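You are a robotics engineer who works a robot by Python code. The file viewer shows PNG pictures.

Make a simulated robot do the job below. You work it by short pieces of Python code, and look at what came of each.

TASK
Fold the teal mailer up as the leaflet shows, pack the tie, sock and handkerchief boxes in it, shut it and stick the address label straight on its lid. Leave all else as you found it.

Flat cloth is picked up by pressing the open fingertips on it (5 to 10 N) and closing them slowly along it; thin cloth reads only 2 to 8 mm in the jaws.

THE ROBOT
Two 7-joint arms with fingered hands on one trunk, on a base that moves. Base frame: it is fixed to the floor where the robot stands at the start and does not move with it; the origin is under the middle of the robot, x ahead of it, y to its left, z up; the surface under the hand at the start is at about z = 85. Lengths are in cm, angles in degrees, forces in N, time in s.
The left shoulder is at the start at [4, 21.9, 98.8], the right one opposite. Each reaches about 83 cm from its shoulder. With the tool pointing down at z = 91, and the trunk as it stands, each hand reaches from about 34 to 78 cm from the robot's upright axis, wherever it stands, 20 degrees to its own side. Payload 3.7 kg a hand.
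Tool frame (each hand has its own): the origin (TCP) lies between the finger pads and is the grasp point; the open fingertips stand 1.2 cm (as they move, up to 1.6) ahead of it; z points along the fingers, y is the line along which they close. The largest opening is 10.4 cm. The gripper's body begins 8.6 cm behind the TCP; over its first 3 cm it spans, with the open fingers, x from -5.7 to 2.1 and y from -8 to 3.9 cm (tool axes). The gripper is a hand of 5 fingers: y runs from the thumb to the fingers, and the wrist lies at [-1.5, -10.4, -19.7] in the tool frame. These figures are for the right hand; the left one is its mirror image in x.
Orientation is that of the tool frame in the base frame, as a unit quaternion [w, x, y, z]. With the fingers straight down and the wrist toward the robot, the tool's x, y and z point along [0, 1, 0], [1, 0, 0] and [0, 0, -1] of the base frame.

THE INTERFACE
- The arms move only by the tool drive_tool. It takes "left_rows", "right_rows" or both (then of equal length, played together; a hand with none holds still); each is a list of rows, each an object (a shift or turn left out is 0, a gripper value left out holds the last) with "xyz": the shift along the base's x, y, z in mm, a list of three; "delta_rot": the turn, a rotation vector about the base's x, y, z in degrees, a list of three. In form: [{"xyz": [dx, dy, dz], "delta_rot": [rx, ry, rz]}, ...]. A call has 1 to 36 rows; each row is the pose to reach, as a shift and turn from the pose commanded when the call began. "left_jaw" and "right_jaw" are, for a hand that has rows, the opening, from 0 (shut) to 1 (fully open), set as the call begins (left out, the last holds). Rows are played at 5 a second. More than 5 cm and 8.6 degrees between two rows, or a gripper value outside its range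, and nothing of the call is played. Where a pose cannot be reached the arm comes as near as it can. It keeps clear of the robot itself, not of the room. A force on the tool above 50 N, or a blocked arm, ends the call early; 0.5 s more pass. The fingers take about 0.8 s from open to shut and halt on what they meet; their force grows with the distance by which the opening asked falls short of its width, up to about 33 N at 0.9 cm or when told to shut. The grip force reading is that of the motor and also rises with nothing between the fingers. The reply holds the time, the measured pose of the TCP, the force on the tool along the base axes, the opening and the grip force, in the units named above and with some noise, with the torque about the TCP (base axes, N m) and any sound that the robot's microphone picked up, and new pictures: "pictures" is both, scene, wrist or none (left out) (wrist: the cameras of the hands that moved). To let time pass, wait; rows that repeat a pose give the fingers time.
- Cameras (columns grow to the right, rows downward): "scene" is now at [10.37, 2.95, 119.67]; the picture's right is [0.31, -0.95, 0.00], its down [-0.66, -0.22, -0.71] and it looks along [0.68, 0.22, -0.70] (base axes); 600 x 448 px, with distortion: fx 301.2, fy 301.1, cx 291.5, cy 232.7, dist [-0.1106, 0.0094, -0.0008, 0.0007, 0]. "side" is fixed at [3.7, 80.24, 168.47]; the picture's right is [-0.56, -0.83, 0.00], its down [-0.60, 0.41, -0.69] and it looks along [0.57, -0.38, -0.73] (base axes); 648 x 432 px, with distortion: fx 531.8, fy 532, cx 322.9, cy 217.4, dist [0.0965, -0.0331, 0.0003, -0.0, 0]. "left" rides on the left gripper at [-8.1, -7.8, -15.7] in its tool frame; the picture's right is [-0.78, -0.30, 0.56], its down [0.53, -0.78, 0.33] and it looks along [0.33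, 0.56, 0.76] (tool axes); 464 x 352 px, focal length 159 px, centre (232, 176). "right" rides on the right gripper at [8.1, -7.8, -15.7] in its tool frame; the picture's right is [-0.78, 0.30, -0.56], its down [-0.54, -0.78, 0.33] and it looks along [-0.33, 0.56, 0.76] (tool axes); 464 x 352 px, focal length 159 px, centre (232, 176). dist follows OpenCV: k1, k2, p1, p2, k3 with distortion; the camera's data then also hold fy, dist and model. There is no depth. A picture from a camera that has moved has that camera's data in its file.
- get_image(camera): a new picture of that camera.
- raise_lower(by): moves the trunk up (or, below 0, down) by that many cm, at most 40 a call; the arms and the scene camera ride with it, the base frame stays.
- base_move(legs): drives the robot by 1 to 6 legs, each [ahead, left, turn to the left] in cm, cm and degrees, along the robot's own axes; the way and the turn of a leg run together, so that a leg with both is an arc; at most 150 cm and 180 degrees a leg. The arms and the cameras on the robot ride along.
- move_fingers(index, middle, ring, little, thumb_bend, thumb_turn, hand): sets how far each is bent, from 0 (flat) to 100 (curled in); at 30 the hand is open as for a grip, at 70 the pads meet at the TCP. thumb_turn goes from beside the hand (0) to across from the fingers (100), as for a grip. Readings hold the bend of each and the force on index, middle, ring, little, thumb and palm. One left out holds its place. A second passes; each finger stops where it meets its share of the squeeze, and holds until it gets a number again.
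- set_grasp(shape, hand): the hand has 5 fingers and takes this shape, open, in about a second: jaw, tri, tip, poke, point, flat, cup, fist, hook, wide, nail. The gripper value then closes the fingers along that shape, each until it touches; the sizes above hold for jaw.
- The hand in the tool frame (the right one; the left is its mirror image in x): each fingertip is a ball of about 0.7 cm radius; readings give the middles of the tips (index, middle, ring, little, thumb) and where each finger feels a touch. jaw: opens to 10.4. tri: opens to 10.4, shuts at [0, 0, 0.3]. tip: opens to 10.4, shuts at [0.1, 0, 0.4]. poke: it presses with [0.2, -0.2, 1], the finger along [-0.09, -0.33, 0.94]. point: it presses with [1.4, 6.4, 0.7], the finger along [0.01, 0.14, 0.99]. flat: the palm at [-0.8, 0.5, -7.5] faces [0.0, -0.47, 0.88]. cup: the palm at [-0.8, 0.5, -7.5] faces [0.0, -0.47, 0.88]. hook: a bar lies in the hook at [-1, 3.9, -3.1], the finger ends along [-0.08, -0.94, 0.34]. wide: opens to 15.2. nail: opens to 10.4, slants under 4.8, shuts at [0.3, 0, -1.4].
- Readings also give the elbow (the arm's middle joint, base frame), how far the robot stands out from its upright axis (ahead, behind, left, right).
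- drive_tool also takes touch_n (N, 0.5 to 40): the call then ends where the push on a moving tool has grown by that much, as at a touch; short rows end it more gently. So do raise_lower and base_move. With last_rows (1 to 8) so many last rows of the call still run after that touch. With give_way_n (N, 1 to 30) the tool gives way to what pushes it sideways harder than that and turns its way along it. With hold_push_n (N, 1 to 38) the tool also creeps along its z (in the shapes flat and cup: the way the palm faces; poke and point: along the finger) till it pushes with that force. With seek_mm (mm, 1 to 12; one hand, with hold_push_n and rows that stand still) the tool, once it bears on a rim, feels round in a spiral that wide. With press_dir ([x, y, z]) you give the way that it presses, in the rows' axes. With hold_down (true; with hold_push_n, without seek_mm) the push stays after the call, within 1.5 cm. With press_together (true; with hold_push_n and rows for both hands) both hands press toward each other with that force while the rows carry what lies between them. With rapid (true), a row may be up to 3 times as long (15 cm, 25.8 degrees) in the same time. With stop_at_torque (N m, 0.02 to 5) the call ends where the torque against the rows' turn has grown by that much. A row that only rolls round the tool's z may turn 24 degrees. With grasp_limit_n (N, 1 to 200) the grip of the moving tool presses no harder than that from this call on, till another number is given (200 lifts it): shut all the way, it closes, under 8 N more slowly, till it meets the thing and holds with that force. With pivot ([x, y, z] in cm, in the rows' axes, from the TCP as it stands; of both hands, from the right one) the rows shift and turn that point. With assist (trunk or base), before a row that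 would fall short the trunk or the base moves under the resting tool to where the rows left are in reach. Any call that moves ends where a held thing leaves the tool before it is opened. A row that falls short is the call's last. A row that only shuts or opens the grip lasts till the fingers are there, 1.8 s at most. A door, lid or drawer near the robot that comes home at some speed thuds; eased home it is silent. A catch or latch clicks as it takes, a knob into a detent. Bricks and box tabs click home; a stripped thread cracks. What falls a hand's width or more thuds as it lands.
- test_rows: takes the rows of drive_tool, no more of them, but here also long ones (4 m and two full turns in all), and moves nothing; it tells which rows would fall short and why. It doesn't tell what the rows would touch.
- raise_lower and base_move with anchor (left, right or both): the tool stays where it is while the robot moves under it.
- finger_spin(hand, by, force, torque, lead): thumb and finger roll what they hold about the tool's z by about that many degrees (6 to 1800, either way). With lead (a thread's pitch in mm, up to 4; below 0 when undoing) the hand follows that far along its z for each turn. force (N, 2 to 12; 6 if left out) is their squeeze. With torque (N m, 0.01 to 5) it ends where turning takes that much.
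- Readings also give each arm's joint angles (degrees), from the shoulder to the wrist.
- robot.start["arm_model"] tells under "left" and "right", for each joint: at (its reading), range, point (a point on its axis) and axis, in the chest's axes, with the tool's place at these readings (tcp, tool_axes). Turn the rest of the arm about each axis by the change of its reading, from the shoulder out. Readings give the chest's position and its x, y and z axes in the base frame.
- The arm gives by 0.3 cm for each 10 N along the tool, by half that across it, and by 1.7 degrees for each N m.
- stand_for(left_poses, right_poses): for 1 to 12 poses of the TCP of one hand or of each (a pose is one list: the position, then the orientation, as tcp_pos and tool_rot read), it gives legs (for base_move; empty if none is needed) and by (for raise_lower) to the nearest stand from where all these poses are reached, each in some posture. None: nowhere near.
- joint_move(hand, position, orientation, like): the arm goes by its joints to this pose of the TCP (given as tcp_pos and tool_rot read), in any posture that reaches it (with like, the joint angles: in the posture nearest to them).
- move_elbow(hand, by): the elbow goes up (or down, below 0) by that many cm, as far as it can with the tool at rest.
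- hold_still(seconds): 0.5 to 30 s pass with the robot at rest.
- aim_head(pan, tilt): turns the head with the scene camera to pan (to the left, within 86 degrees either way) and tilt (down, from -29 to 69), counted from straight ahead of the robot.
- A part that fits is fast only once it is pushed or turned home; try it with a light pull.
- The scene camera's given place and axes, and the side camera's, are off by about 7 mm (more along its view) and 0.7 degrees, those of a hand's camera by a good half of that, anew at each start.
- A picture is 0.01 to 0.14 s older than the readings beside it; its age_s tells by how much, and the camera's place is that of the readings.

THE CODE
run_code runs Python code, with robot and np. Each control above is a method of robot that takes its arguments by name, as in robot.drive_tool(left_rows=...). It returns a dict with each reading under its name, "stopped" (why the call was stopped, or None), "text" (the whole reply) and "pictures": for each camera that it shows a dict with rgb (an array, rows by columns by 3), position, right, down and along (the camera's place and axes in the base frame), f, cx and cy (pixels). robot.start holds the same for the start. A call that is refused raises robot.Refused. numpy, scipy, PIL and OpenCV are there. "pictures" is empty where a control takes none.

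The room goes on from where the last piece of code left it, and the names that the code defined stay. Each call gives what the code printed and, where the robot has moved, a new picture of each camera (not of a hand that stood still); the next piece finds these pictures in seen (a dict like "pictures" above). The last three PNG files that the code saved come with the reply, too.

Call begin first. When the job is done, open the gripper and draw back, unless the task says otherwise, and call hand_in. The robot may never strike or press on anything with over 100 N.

Request:
begin()

```text
The code runs in /workdir/runs/start0.
time: 0.0
left_tcp_pos: [35.68, 32.1, 113.15]
left_tool_rot: [0.001, 0.706, 0.708, 0.001]
left_wrist_force: [0.0, -1.0, -0.2]
left_torque: [0.0, -0.01, 0.01]
left_grip_width: 10.35
left_finger_force: 0.0
left_shape: jaw
left_bend: [30.0, 30.0, 30.0, 30.0, 30.0, 97.0]
left_finger forces: [0.1, 0.0, 0.0, 0.1, 0.0, 0.0]
left_fingertips: [[-0.59, 5.78, 0.36], [1.07, 5.81, 0.3], [2.81, 6.02, 0.02], [4.3, 5.76, -1.8], [-0.01, -5.92, 0.17]]
left_joint angles: [7.3, 127.1, 35.2, 101.2, 121.0, -83.9, 30.1]
left_elbow: [3.57, 46.76, 118.8]
right_tcp_pos: [45.03, 1.06, 114.6]
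right_tool_rot: [0.0, 0.707, 0.707, 0.0]
right_wrist_force: [0.6, 0.2, 0.1]
right_torque: [0.0, 0.02, 0.02]
right_grip_width: 10.34
right_finger_force: 0.1
right_shape: jaw
right_bend: [30.0, 30.0, 30.0, 30.0, 30.0, 97.0]
right_finger forces: [0.0, 0.0, 0.1, 0.1, 0.0, 0.0]
right_fingertips: [[0.59, 5.85, 0.25], [-1.09, 5.85, 0.33], [-2.79, 5.92, -0.01], [-4.31, 5.76, -1.86], [0.05, -5.92, 0.13]]
right_joint angles: [128.6, 8.9, -72.8, 72.7, -93.7, 107.1, -116.4]
right_elbow: [28.24, -24.73, 119.11]
trunk travel left (down, up): [-22.5, 24.6]
robot x, y, heading: [0.09, 0.09, 0.0]
stands out: [52.7, 42.8, 54.6, 32.0]
chest position: [0.07, 0.08, 98.79]
chest axes: [[1.0, 0.0, -0.0004], [0.0, 1.0, -0.0016], [0.0004, 0.0016, 1.0]]
head pan, tilt: [18.4, 44.3]
at 0 s; pictures: scene, right, left, side
```

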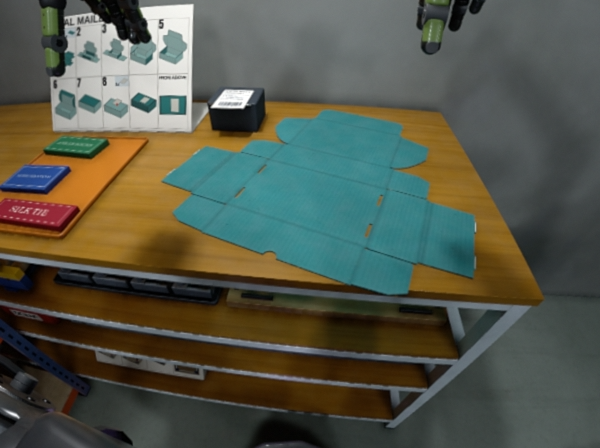

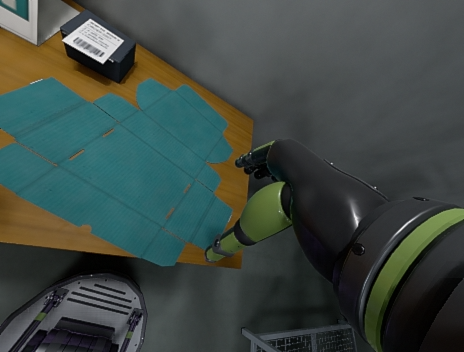

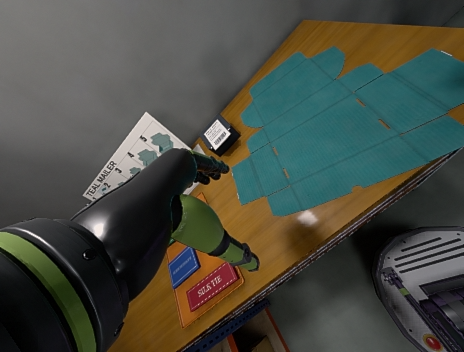

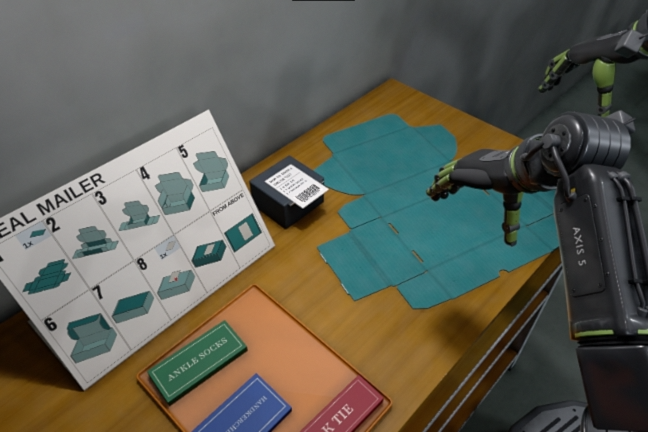

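```python
from PIL import Image
import numpy as np, cv2, json
print(robot.start.keys())
P=robot.start['pictures']
for k,v in P.items():
    print(k,{a:(b if a!='rgb' else b.shape) for a,b in v.items()})
def crop(p,box,s,name):
    im=Image.fromarray(p['rgb'] if isinstance(p,dict) else p).crop(box)
    im=im.resize((int(im.width*s),int(im.height*s)),Image.BICUBIC); im.save(name)
crop(P['side'],(0,100,290,400),4,'a.png')
crop(P['scene'],(30,0,290,150),5,'b.png')
crop(P['scene'],(140,80,520,320),3.5,'c.png')
print(robot.start['arm_model'])
```

```text
dict_keys(['stopped', 'text', 'time', 'left_tcp_pos', 'left_tool_rot', 'left_wrist_force', 'left_torque', 'left_grip_width', 'left_finger_force', 'left_shape', 'left_bend', 'left_finger forces', 'left_fingertips', 'left_joint angles', 'left_elbow', 'right_tcp_pos', 'right_tool_rot', 'right_wrist_force', 'right_torque', 'right_grip_width', 'right_finger_force', 'right_shape', 'right_bend', 'right_finger forces', 'right_fingertips', 'right_joint angles', 'right_elbow', 'trunk travel left (down, up)', 'robot x, y, heading', 'stands out', 'chest position', 'chest axes', 'head pan, tilt', 'pictures', 'arm_model'])
scene {'position': array([ 10.37,   2.95, 119.67]), 'right': array([ 0.3149, -0.9491,  0.0014]), 'down': array([-0.6637, -0.2212, -0.7146]), 'along': array([ 0.6785,  0.2241, -0.6995]), 'f': 301.2, 'cx': 291.5, 'cy': 232.7, 'fy': 301.1, 'dist': array([-0.1106,  0.0094, -0.0008,  0.0007,  0.    ]), 'model': 'radial', 'age_s': 0.051, 'rgb': (448, 600, 3)}
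right {'position': array([ 37.35,   9.05, 130.29]), 'right': array([ 0.2961, -0.7769,  0.5556]), 'down': array([-0.7768, -0.5344, -0.3331]), 'along': array([ 0.5557, -0.333 , -0.7617]), 'f': 159.4, 'cx': 232.0, 'cy': 176.0, 'age_s': 0.045, 'rgb': (352, 464, 3)}
left {'position': array([ 27.96,  24.07, 128.84]), 'right': array([-0.293 , -0.7788, -0.5545]), 'down': array([-0.7779,  0.5314, -0.3353]), 'along': array([ 0.5558,  0.3332, -0.7616]), 'f': 159.4, 'cx': 232.0, 'cy': 176.0, 'age_s': 0.029, 'rgb': (352, 464, 3)}
side {'position': array([  3.7 ,  80.24, 168.47]), 'right': array([-0.5583, -0.8296,  0.    ]), 'down': array([-0.602 ,  0.4052, -0.688 ]), 'along': array([ 0.5708, -0.3842, -0.7257]), 'f': 531.8, 'cx': 322.9, 'cy': 217.4, 'fy': 532.0, 'dist': array([ 0.0965, -0.0331,  0.0003, -0.    ,  0.    ]), 'model': 'radial', 'age_s': 0.048, 'rgb': (432, 648, 3)}
{'left': {'at': [7.35, 127.09, 35.21, 101.24, 121.0, -83.87, 30.05], 'range': [[-66.0, 170.0], [-23.0, 147.0], [-147.0, 147.0], [2.0, 144.0], [-164.0, 164.0], [-115.0, 115.0], [-172.0, 172.0]], 'point': [[3.96, 14.91, 0.08], [3.96, 21.76, 0.09], [3.23, 29.34, 5.8], [3.01, 46.34, 20.22], [10.2, 43.1, 25.67], [25.17, 33.2, 34.29], [28.48, 33.22, 29.9]], 'axis': [[0.0, -1.0, -0.0016], [0.9917, -0.0002, 0.1282], [0.0773, -0.7968, -0.5993], [0.6555, 0.4936, -0.5717], [-0.7519, 0.4972, -0.4329], [-0.3981, -0.8659, -0.303], [-0.6028, -0.0021, 0.7979]], 'slides': [False, False, False, False, False, False, False], 'tcp': [35.64, 31.75, 14.58], 'tool_axes': [[-0.0017, 1.0, 0.0013], [1.0, 0.0017, 0.0012], [0.0012, 0.0013, -1.0]]}, 'right': {'at': [128.61, 8.86, -72.79, 72.74, -93.7, 107.06, -116.42], 'range': [[-66.0, 170.0], [-23.0, 147.0], [-147.0, 147.0], [2.0, 144.0], [-164.0, 164.0], [-115.0, 115.0], [-172.0, 172.0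]], 'point': [[3.96, -15.22, 0.04], [3.96, -22.07, 0.03], [11.31, -23.54, 5.89], [28.31, -25.1, 20.23], [31.34, -17.95, 25.84], [34.58, -0.93, 35.65], [37.89, -0.91, 31.26]], 'axis': [[0.0, -1.0, -0.0016], [0.6243, 0.0012, -0.7812], [0.7718, -0.155, 0.6166], [-0.632, -0.2934, 0.7173], [0.1625, 0.8548, 0.4928], [-0.7153, 0.4461, -0.5379], [0.602, 0.0026, -0.7985]], 'slides': [False, False, False, False, False, False, False], 'tcp': [45.03, 0.63, 15.93], 'tool_axes': [[-0.0005, 1.0, 0.0029], [1.0, 0.0005, 0.0003], [0.0003, 0.0029, -1.0]]}}
at 0 s; pictures: a.png, b.png, c.png
```

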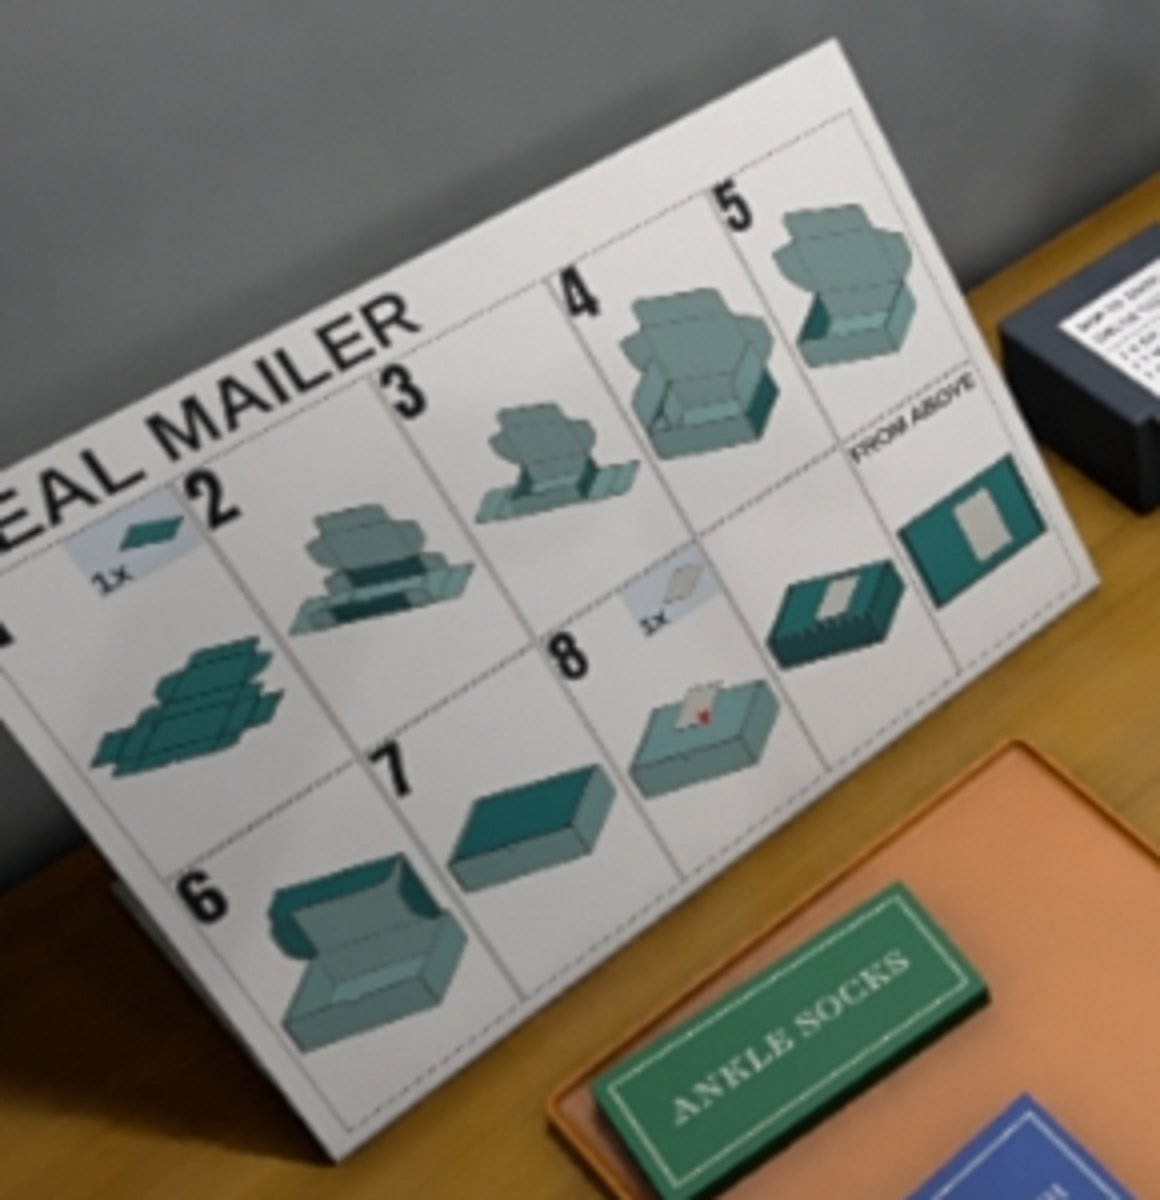

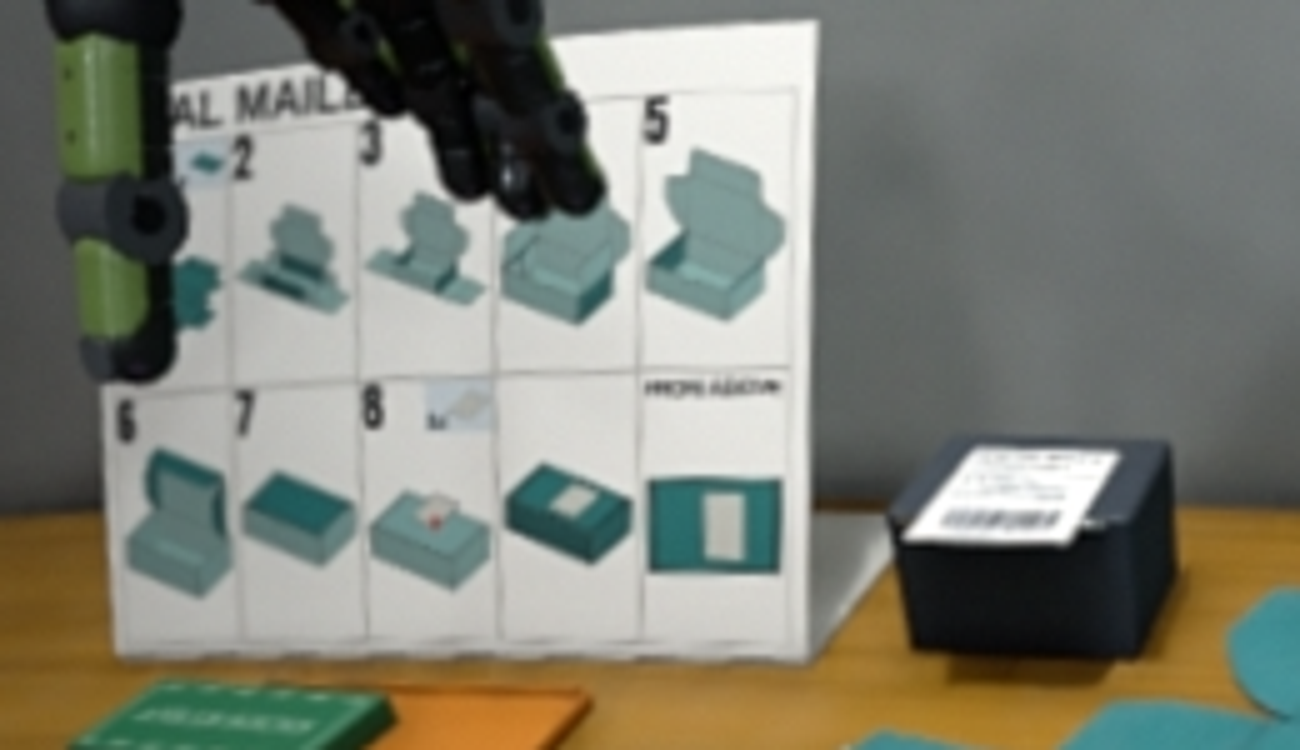

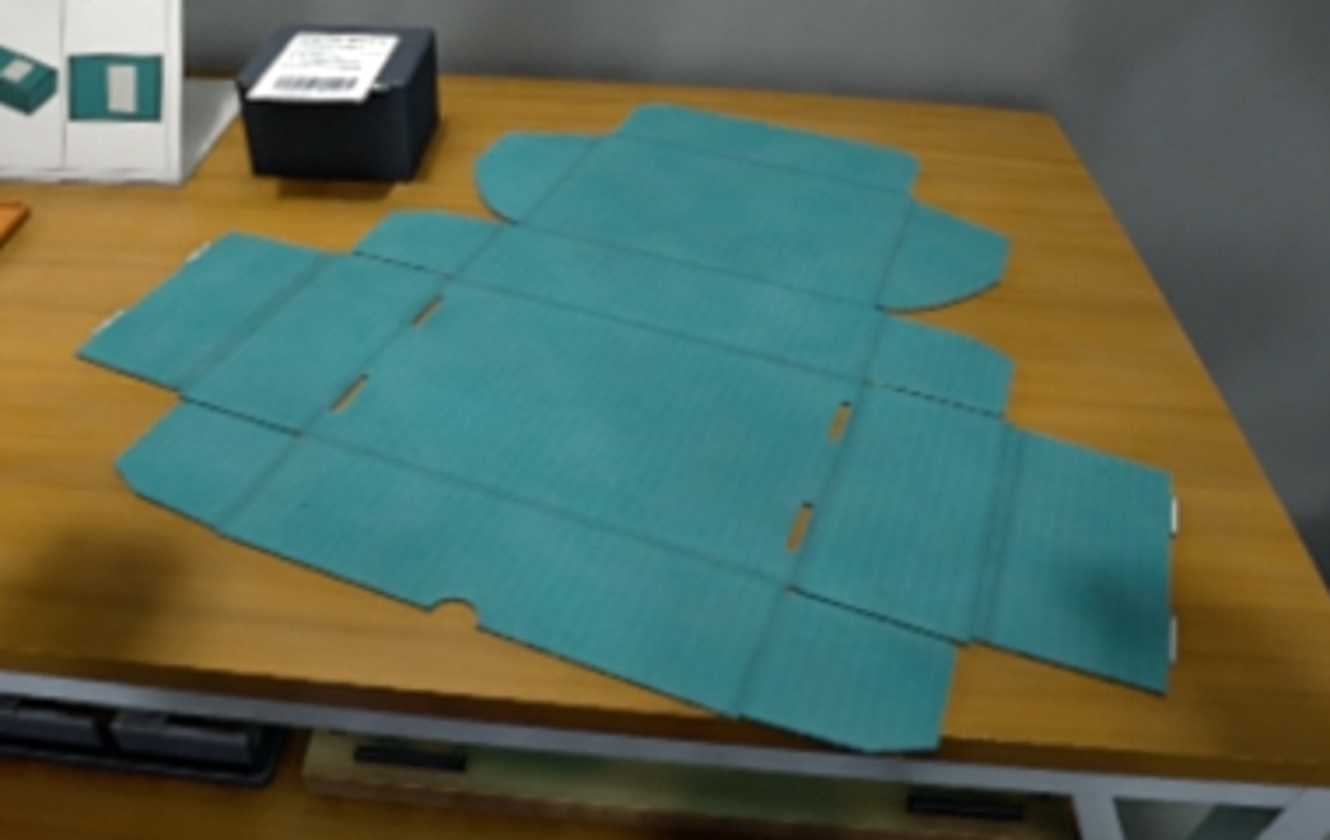

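```python
import time
from scipy.spatial.transform import Rotation as Rot
def proj(p,X):
    X=np.asarray(X,float); d=X-np.array(p['position'])
    z=d@np.array(p['along']); x=d@np.array(p['right'])/z; y=d@np.array(p['down'])/z
    if 'dist' in p and p['dist'] is not None:
        k1,k2,p1,p2,k3=p['dist']; r2=x*x+y*y; f=1+k1*r2+k2*r2*r2+k3*r2**3
        x,y=x*f+2*p1*x*y+p2*(r2+2*x*x), y*f+p1*(r2+2*y*y)+2*p2*x*y
    uv=np.stack([p['cx']+p['f']*x,p['cy']+p.get('fy',p['f'])*y],-1)
    uv[z<=0]=-1e4
    return uv
def ray(p,u,v):
    x=(u-p['cx'])/p['f']; y=(v-p['cy'])/p.get('fy',p['f'])
    if 'dist' in p and p['dist'] is not None:
        k1,k2,p1,p2,k3=p['dist']; x0,y0=x,y
        for i in range(30):
            r2=x*x+y*y; f=1+k1*r2+k2*r2*r2+k3*r2**3
            x=(x0-(2*p1*x*y+p2*(r2+2*x*x)))/f; y=(y0-(p1*(r2+2*y*y)+2*p2*x*y))/f
    d=np.array(p['along'])+x*np.array(p['right'])+y*np.array(p['down'])
    return d/np.linalg.norm(d)
def hit(p,u,v,z):
    d=ray(p,u,v); o=np.array(p['position']); return o+d*(z-o[2])/d[2]
def tri(obs):
    A=np.zeros((3,3)); b=np.zeros(3)
    for p,u,v in obs:
        d=ray(p,u,v); M=np.eye(3)-np.outer(d,d); A+=M; b+=M@np.array(p['position'])
    X=np.linalg.solve(A,b)
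    return X,[float(np.linalg.norm(np.cross(X-np.array(p['position']),ray(p,u,v)))) for p,u,v in obs]
def top(p,x0,x1,y0,y1,z,s=12,name=None,grid=5):
    xs=np.arange(x1,x0,-1/s); ys=np.arange(y1,y0,-1/s)
    X,Y=np.meshgrid(xs,ys,indexing='ij')
    uv=proj(p,np.stack([X,Y,np.full_like(X,z)],-1)).astype(np.float32)
    im=cv2.remap(np.ascontiguousarray(p['rgb']),uv[...,0],uv[...,1],cv2.INTER_CUBIC)
    if grid:
        ov=im.copy()
        for x in np.arange(np.ceil(x0/grid)*grid,x1,grid):
            r=int(round((x1-x)*s)); cv2.line(ov,(0,r),(im.shape[1],r),(255,255,255),1)
        for y in np.arange(np.ceil(y0/grid)*grid,y1,grid):
            c=int(round((y1-y)*s)); cv2.line(ov,(c,0),(c,im.shape[0]),(255,255,255),1)
        im=cv2.addWeighted(ov,0.25,im,0.75,0)
        for x in np.arange(np.ceil(x0/grid)*grid,x1,grid):
            r=int(round((x1-x)*s)); cv2.putText(im,'%g'%x,(2,r-2),0,0.45,(255,255,0),1)
        for y in np.arange(np.ceil(y0/grid)*grid,y1,grid):
            c=int(round((y1-y)*s)); cv2.putText(im,'%g'%y,(c+2,12),0,0.45,(255,255,0),1)
    if name: Image.fromarray(im).save(name)
    return im
top(P['scene'],20,100,-35,70,85,12,'a.png')
top(P['side'],20,100,-35,70,85,12,'b.png')
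top(P['right'],20,100,-35,70,85,12,'c.png')
```

```text
at 0 s; pictures: a.png, b.png, c.png
```

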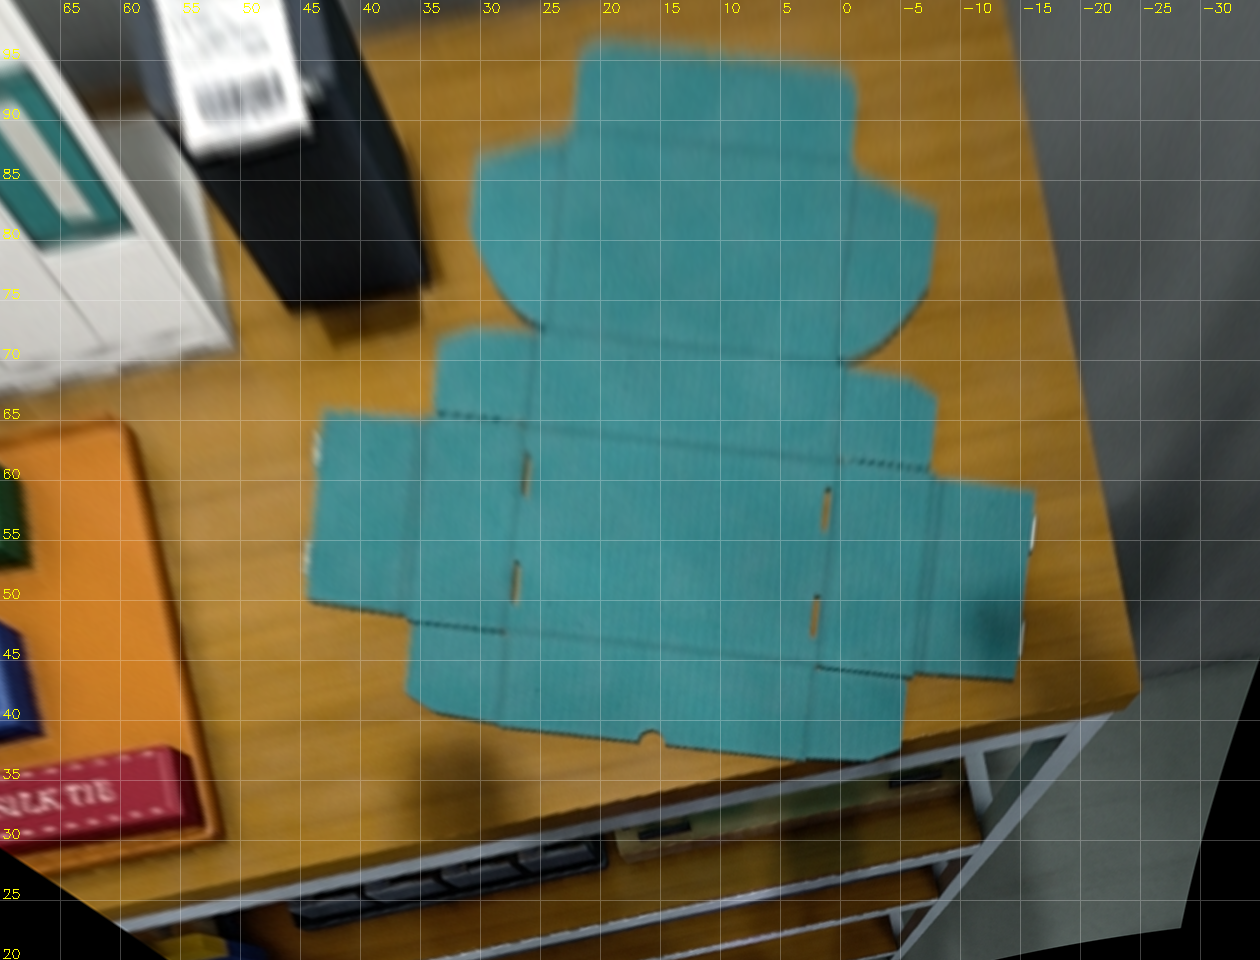

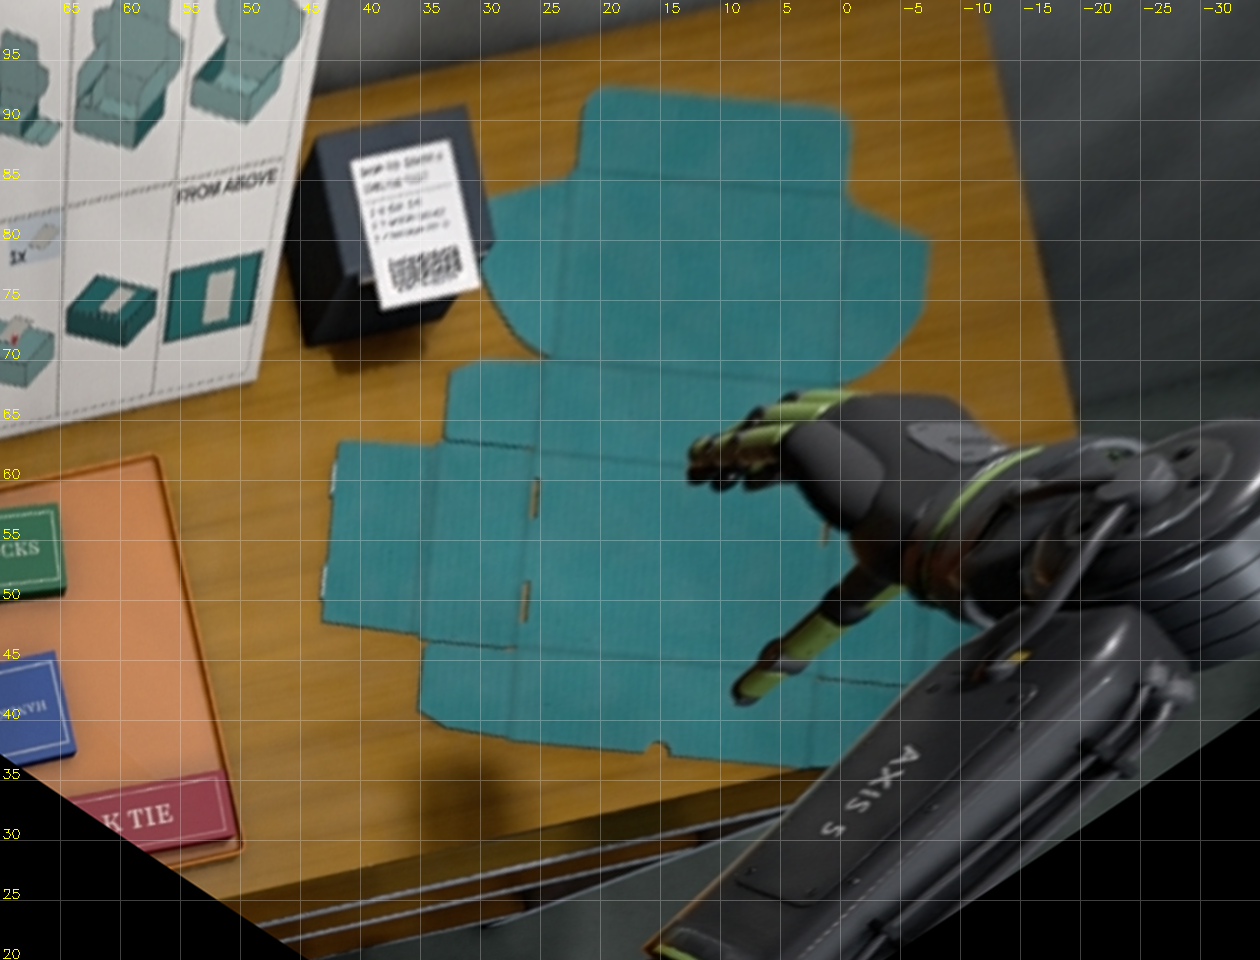

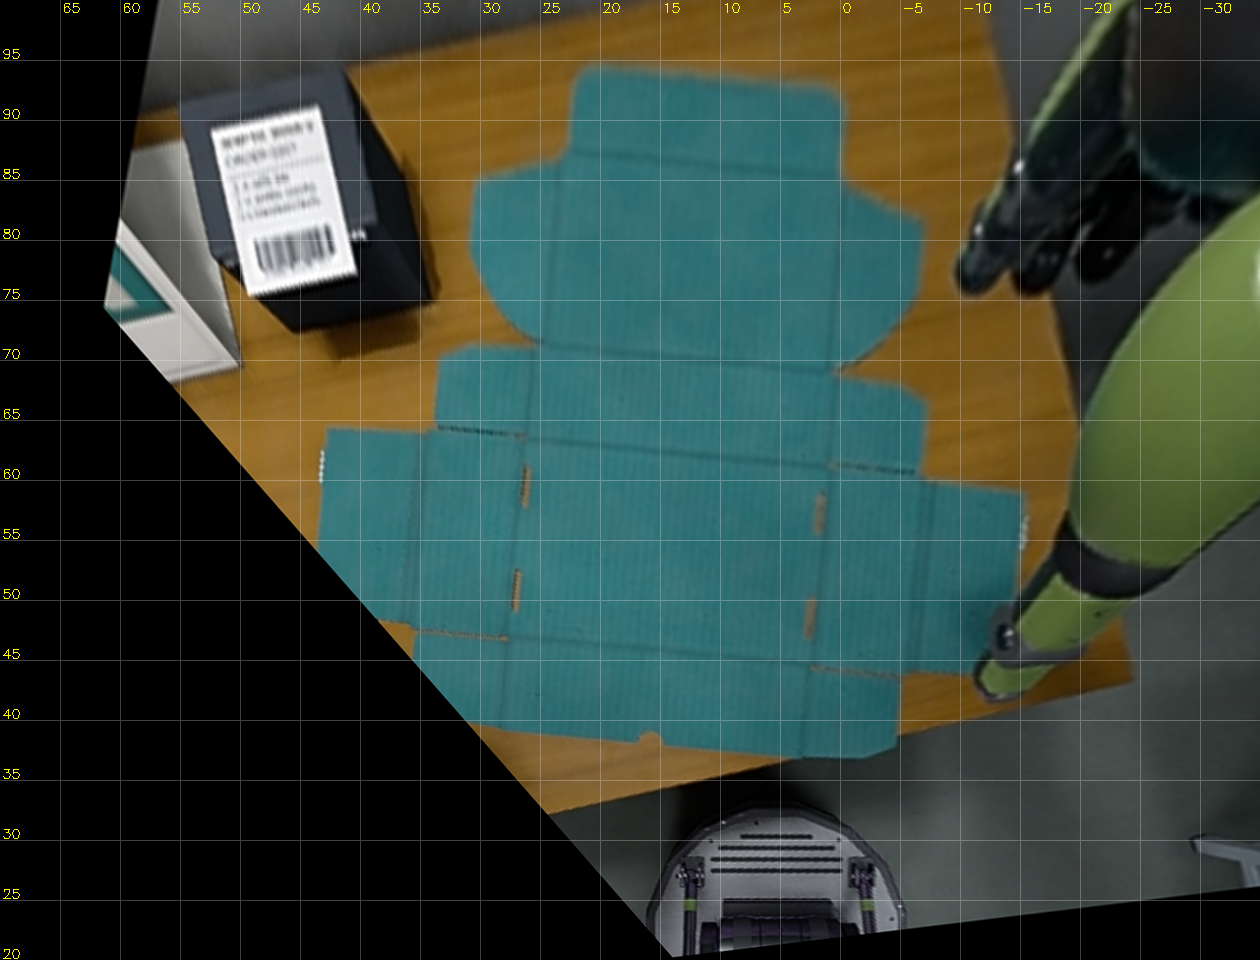

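```python
ims=[]
for pan,tilt in [(-70,40),(-30,30),(45,30),(80,35)]:
    r=robot.aim_head(pan=pan,tilt=tilt); ims.append(r['pictures']['scene']['rgb'])
    if pan==45: Pl=r['pictures']['scene']
Image.fromarray(np.vstack([np.hstack(ims[:2]),np.hstack(ims[2:])])).save('a.png')
print(r['text'])
r=robot.aim_head(pan=18,tilt=44)
```

```text
time: 6.8
left_tcp_pos: [35.65, 32.08, 113.15]
left_tool_rot: [0.002, 0.706, 0.708, 0.0]
left_wrist_force: [0.6, 0.0, 0.0]
left_torque: [-0.01, -0.02, 0.02]
left_grip_width: 10.35
left_finger_force: 0.1
left_shape: jaw
left_bend: [30.0, 30.0, 30.0, 30.0, 30.0, 97.0]
left_finger forces: [0.0, 0.0, 0.1, 0.1, 0.1, 0.1]
left_fingertips: [[-0.59, 5.78, 0.36], [1.07, 5.81, 0.3], [2.81, 6.02, 0.02], [4.3, 5.76, -1.8], [-0.01, -5.92, 0.17]]
left_joint angles: [7.4, 127.1, 35.2, 101.3, 121.0, -83.9, 30.1]
left_elbow: [3.57, 46.76, 118.8]
right_tcp_pos: [45.0, 1.05, 114.63]
right_tool_rot: [0.001, 0.707, 0.707, 0.0]
right_wrist_force: [0.3, 0.8, 0.1]
right_torque: [0.01, -0.03, 0.0]
right_grip_width: 10.34
right_finger_force: 0.0
right_shape: jaw
right_bend: [30.0, 30.0, 30.0, 30.0, 30.0, 97.0]
right_finger forces: [0.0, 0.0, 0.0, 0.0, 0.1, 0.0]
right_fingertips: [[0.59, 5.85, 0.25], [-1.09, 5.85, 0.33], [-2.79, 5.92, -0.01], [-4.31, 5.76, -1.86], [0.05, -5.92, 0.13]]
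right_joint angles: [128.7, 8.8, -72.8, 72.7, -93.7, 107.1, -116.5]
right_elbow: [28.25, -25.1, 119.06]
trunk travel left (down, up): [-22.5, 24.6]
robot x, y, heading: [0.09, 0.09, 0.0]
stands out: [52.7, 42.8, 54.6, 32.0]
chest position: [0.06, 0.08, 98.79]
chest axes: [[1.0, 0.0, -0.0003], [0.0, 1.0, -0.0016], [0.0003, 0.0016, 1.0]]
head pan, tilt: [80.0, 34.9]
at 8 s; pictures: scene, side, a.png
```

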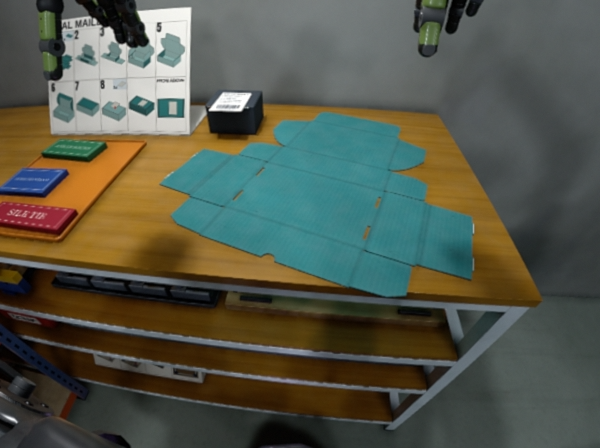

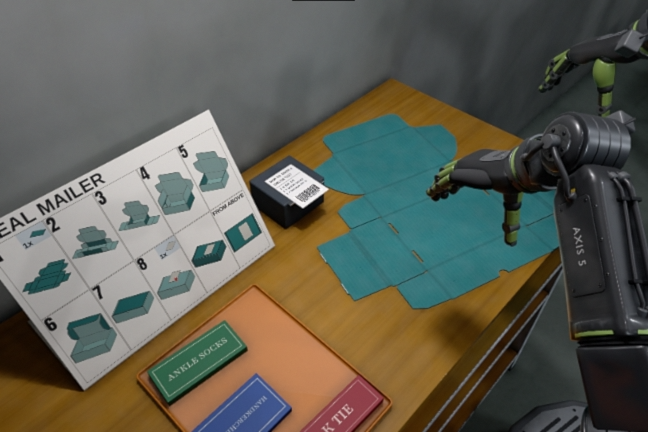

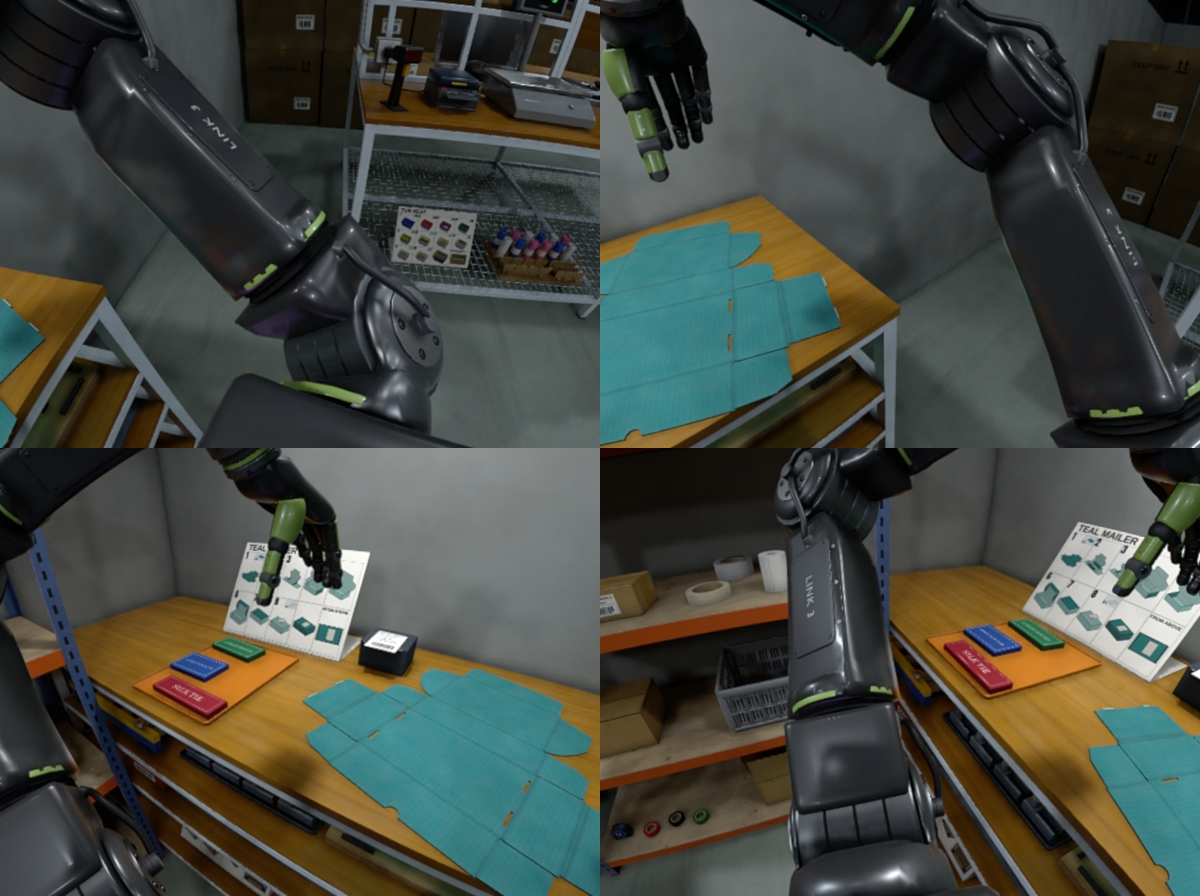

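```python
from scipy.spatial.transform import Slerp
S={'r':r}
def q2R(q): return Rot.from_quat([q[1],q[2],q[3],q[0]])
def R2q(R):
    x,y,z,w=R.as_quat(); return [float(w),float(x),float(y),float(z)]
def upd(r): S['r']=r; return r
def pose(h,r=None):
    r=r or S['r']; return np.array(r[h+'_tcp_pos'],float),q2R(r[h+'_tool_rot'])
def tips(h,r=None):
    r=r or S['r']; p,R=pose(h,r); return p+R.apply(np.array(r[h+'_fingertips']))
np.set_printoptions(precision=2,suppress=True,linewidth=160)
def st(r=None,hands=('left','right'),full=False):
    r=r or S['r']
    if r.get('stopped'): print('STOPPED:',r['stopped'])
    for l in r['text'].split('\n'):
        k=l.split(':')[0]
        if k not in r or 'sound' in k or 'touch' in k: print('  >',l)
    for h in hands:
        p,R=pose(h,r)
        print(h,'p',p,'z',R.apply([0,0,1]),'y',R.apply([0,1,0]),'F',r[h+'_wrist_force'],'w',r[h+'_grip_width'],'ff',r[h+'_finger forces'])
        if full: print('   j',r[h+'_joint angles'],'elb',r[h+'_elbow'],'bend',r[h+'_bend'],'tips',tips(h,r).round(1).tolist())
def frame(z,y):
    z=np.array(z,float); z/=np.linalg.norm(z); y=np.array(y,float); y-=z*(y@z); y/=np.linalg.norm(y)
    return Rot.from_matrix(np.stack([np.cross(y,z),y,z],1))
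DOWN=frame([0,0,-1],[1,0,0])
def Rz(a): return Rot.from_euler('z',a,degrees=True)
def Rx(a): return Rot.from_euler('x',a,degrees=True)
def Ry(a): return Rot.from_euler('y',a,degrees=True)
def interp(paths,starts,step,astep):
    # paths: {hand:[(p,R),...]} equal length
    out={h:[] for h in paths}; cur=dict(starts)
    for i in range(len(next(iter(paths.values())))):
        n=1
        for h in paths:
            p,R=paths[h][i]; p0,R0=cur[h]
            n=max(n,int(np.ceil(np.linalg.norm(np.array(p)-p0)/step-1e-6)),int(np.ceil(np.degrees((R*R0.inv()).magnitude())/astep-1e-6)))
        for h in paths:
            p,R=paths[h][i]; p=np.array(p,float); p0,R0=cur[h]; rv=(R*R0.inv()).as_rotvec()
            for k in range(1,n+1): out[h].append((p0+(p-p0)*k/n,Rot.from_rotvec(rv*k/n)*R0))
            cur[h]=(p,R)
    return out
def rows(seq,ref):
    return [{'xyz':((p-ref[0])*10).tolist(),'delta_rot':np.degrees((R*ref[1].inv()).as_rotvec()).tolist()} for p,R in seq]
def norm_path(h,P_):
    if isinstance(P_,tuple): P_=[P_]
    out=[]; Rl=pose(h)[1]
    for w in P_:
        p,R=w
        if R is None: R=Rl
        Rl=R; out.append((np.array(p,float),R))
    return out
def move(L=None,R=None,step=3,astep=7,quiet=False,**kw):
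    paths={}
    if L is not None: paths['left']=norm_path('left',L)
    if R is not None: paths['right']=norm_path('right',R)
    ref={h:pose(h) for h in paths}
    seq=interp(paths,ref,step,astep); n=len(next(iter(seq.values())))
    for i in range(0,n,36):
        a={h+'_rows':rows(seq[h][i:i+36],ref[h]) for h in paths}
        r=upd(robot.drive_tool(**a,**kw))
        ref={h:seq[h][min(i+35,n-1)] for h in paths}
        if r['stopped']: break
    if not quiet: st(r,tuple(paths))
    return r
def test(L=None,R=None,step=30,astep=40):
    paths={}
    if L is not None: paths['left']=norm_path('left',L)
    if R is not None: paths['right']=norm_path('right',R)
    ref={h:pose(h) for h in paths}
    seq=interp(paths,ref,step,astep)
    r=robot.test_rows(**{h+'_rows':rows(seq[h],ref[h]) for h in paths})
    print(r['text']); return r
def img(c):
    r=robot.get_image(camera=c); return r['pictures'][c]
def avg(c,n=4):
    ps=[img(c) for i in range(n)]; p=dict(ps[-1]); p['rgb']=np.mean([q['rgb'] for q in ps],0).round().astype(np.uint8); return p
r=upd(robot.raise_lower(by=15)); st(r,full=True)
print(r['chest position'])
```

```text
left p [ 35.67  32.12 127.99] z [ 0. -0. -1.] y [1. 0. 0.] F [0.2, -0.3, 0.1] w 10.35 ff [0.1, 0.1, 0.0, 0.0, 0.1, 0.0]
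   j [7.3, 127.3, 35.3, 100.7, 121.2, -84.0, 29.8] elb [3.01, 46.53, 133.77] bend [30.0, 30.0, 30.0, 30.0, 30.0, 97.0] tips [[41.5, 31.5, 127.6], [41.5, 33.2, 127.7], [41.7, 34.9, 128.0], [41.4, 36.4, 129.8], [29.8, 32.1, 127.8]]
right p [ 45.23   1.04 129.45] z [-0. -0. -1.] y [ 1. -0. -0.] F [0.7, 0.6, 0.2] w 10.34 ff [0.1, 0.1, 0.0, 0.1, 0.0, 0.0]
   j [129.0, 8.6, -73.0, 72.1, -93.5, 107.1, -116.8] elb [28.32, -24.7, 133.79] bend [30.0, 30.0, 30.0, 30.0, 30.0, 97.0] tips [[51.1, 1.6, 129.2], [51.1, -0.1, 129.1], [51.2, -1.7, 129.5], [51.0, -3.3, 131.3], [39.3, 1.1, 129.3]]
[0.18, 0.18, 113.54]
at 11 s; pictures: scene, right, left, side
```

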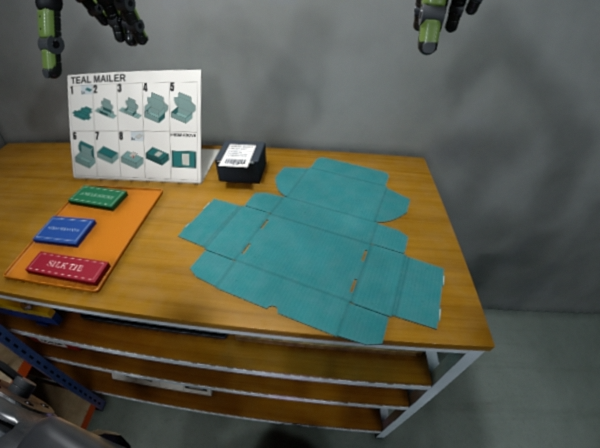

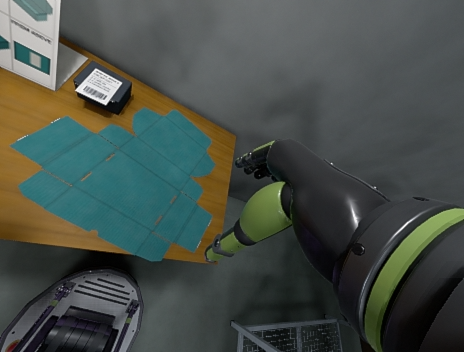

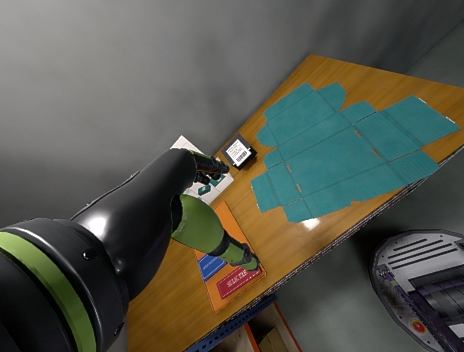

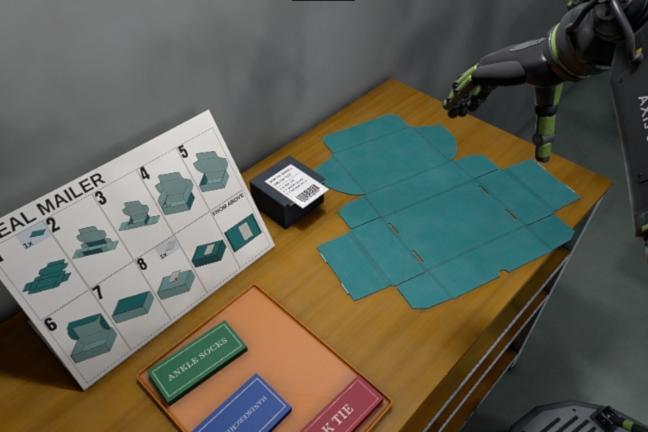

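```python
sc=avg('scene'); sd=avg('side'); S['sc0']=sc; S['sd0']=sd; S['rt0']=avg('right'); S['lf0']=avg('left')
for n,a,b in [('TR',(201,69),(209,110)),('BR',(201,183),(275,246)),('BL',(73,178),(84,391))]:
    print(n,tri([(sc,*a),(sd,*b)]))
crop(sc,(50,55,290,200),5,'a.png')
crop(sd,(300,90,600,320),4.5,'b.png')
crop(sc,(170,145,460,355),4.5,'c.png')
```

```text
TR (array([ 82.83,  51.85, 112.07]), [0.8924588914351281, 0.8924588914351059])
BR (array([68.34, 48.73, 85.99]), [0.790422501164525, 0.7904225011645382])
BL (array([59.09, 89.56, 86.1 ]), [0.8316198901068929, 0.8316198901068945])
at 11 s; pictures: a.png, b.png, c.png
```

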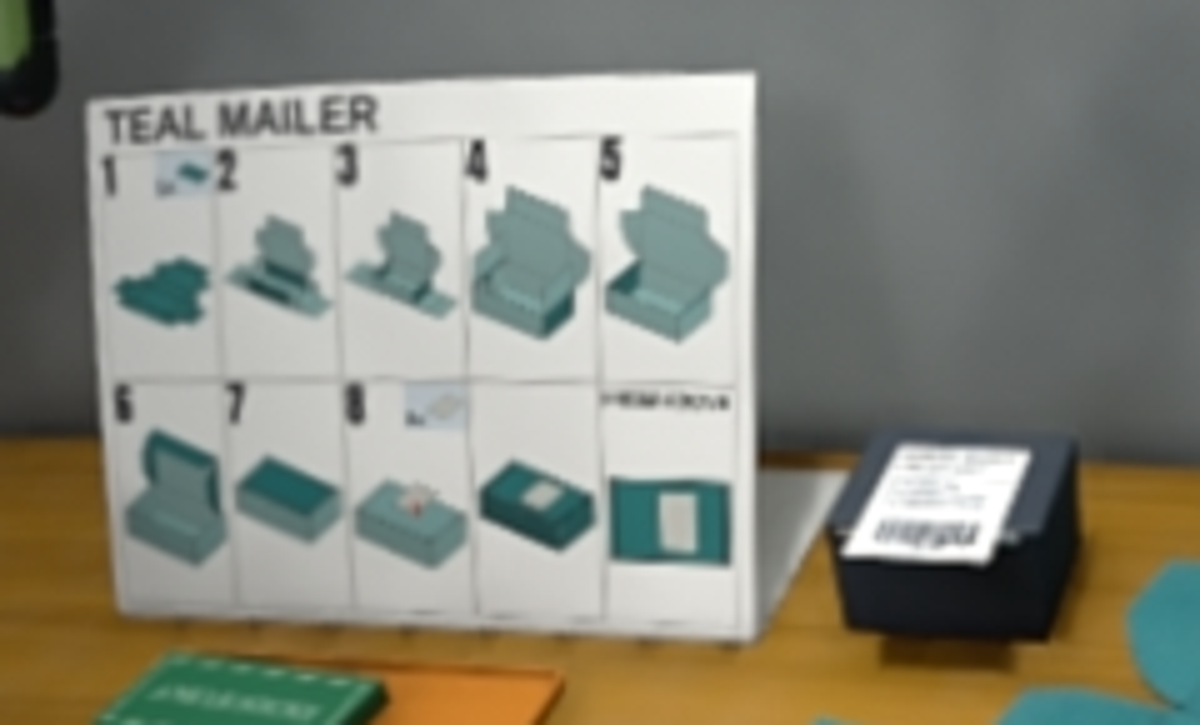

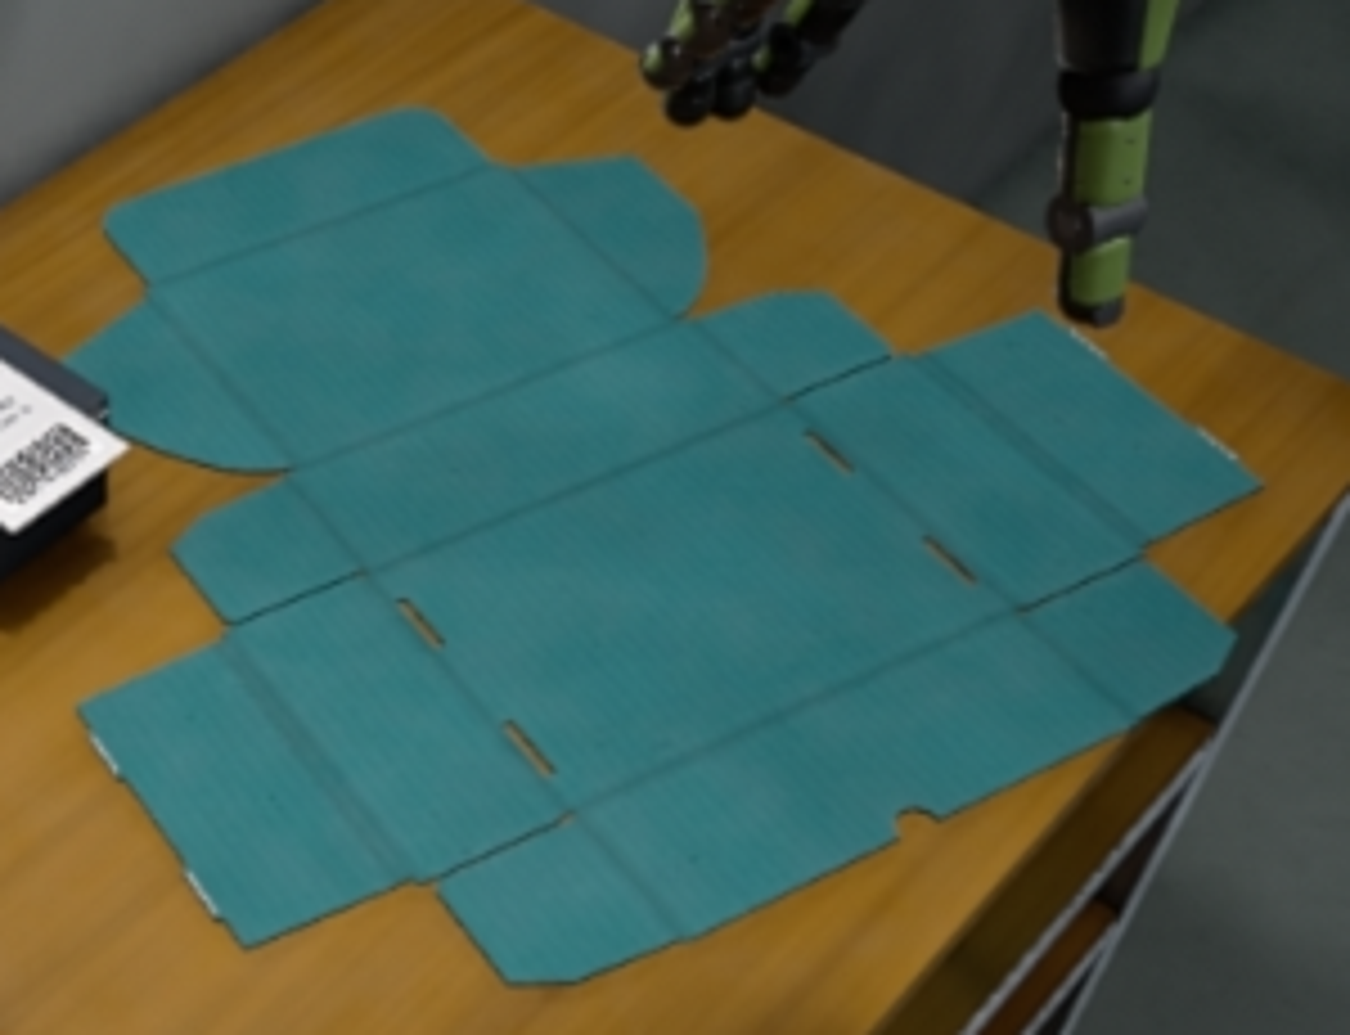

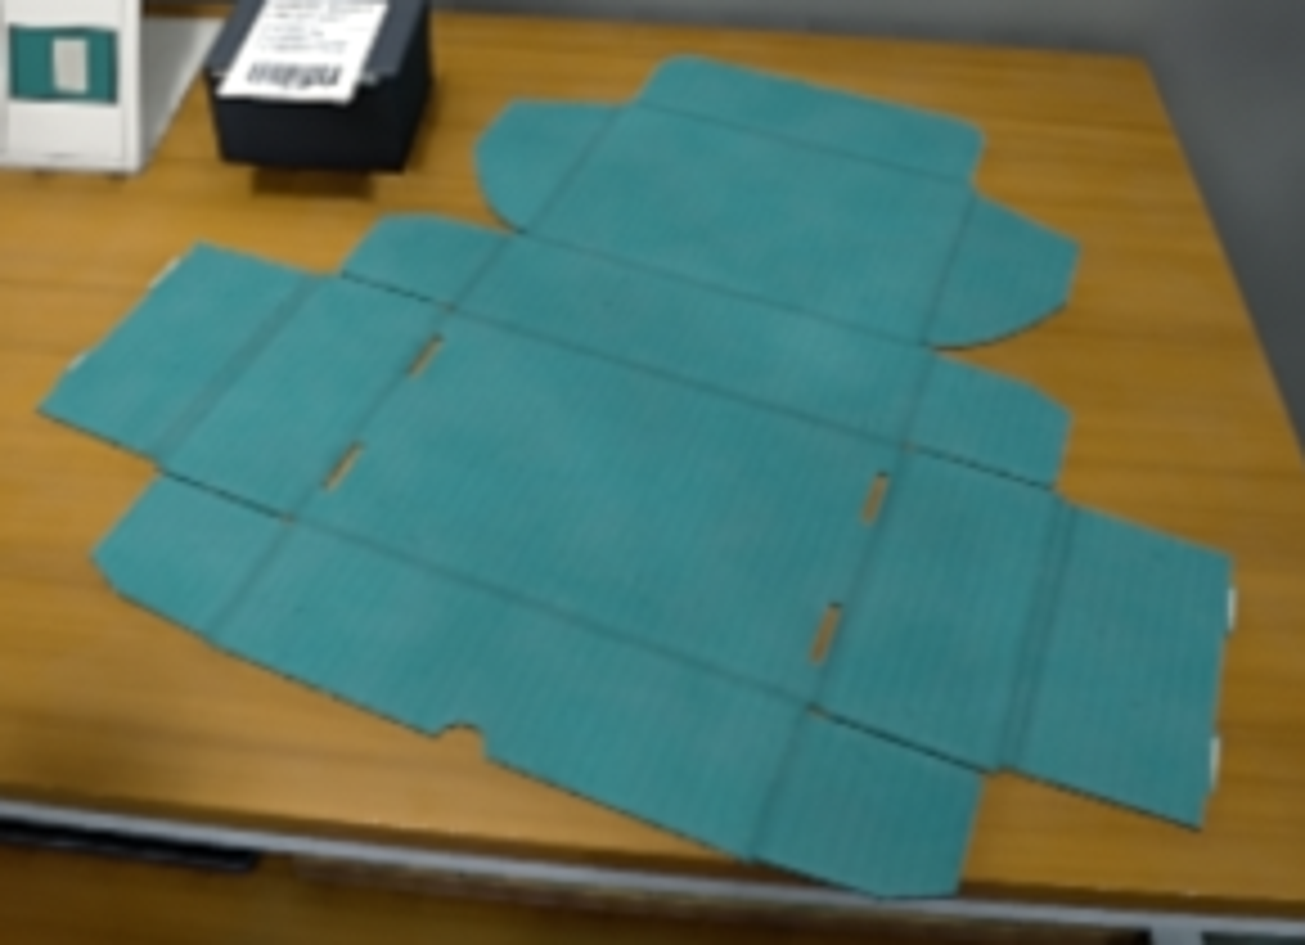

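```python
Rl=Rz(25)*DOWN
t=test(L=[([44,55,112],Rl),([50,69,101],Rl)])
print(t.keys())
```

```text
every row is in reach
left fingertips at the last pose, as now bent (base frame): [[55.5, 70.8, 100.9], [54.9, 72.4, 100.8], [54.3, 73.9, 101.2], [53.4, 75.2, 103.1], [44.7, 66.4, 101.1]]
dict_keys(['stopped', 'text', 'every row is in reach', 'left fingertips at the last pose, as now bent (base frame)', 'pictures'])
at 11 s; pictures: scene, side
```

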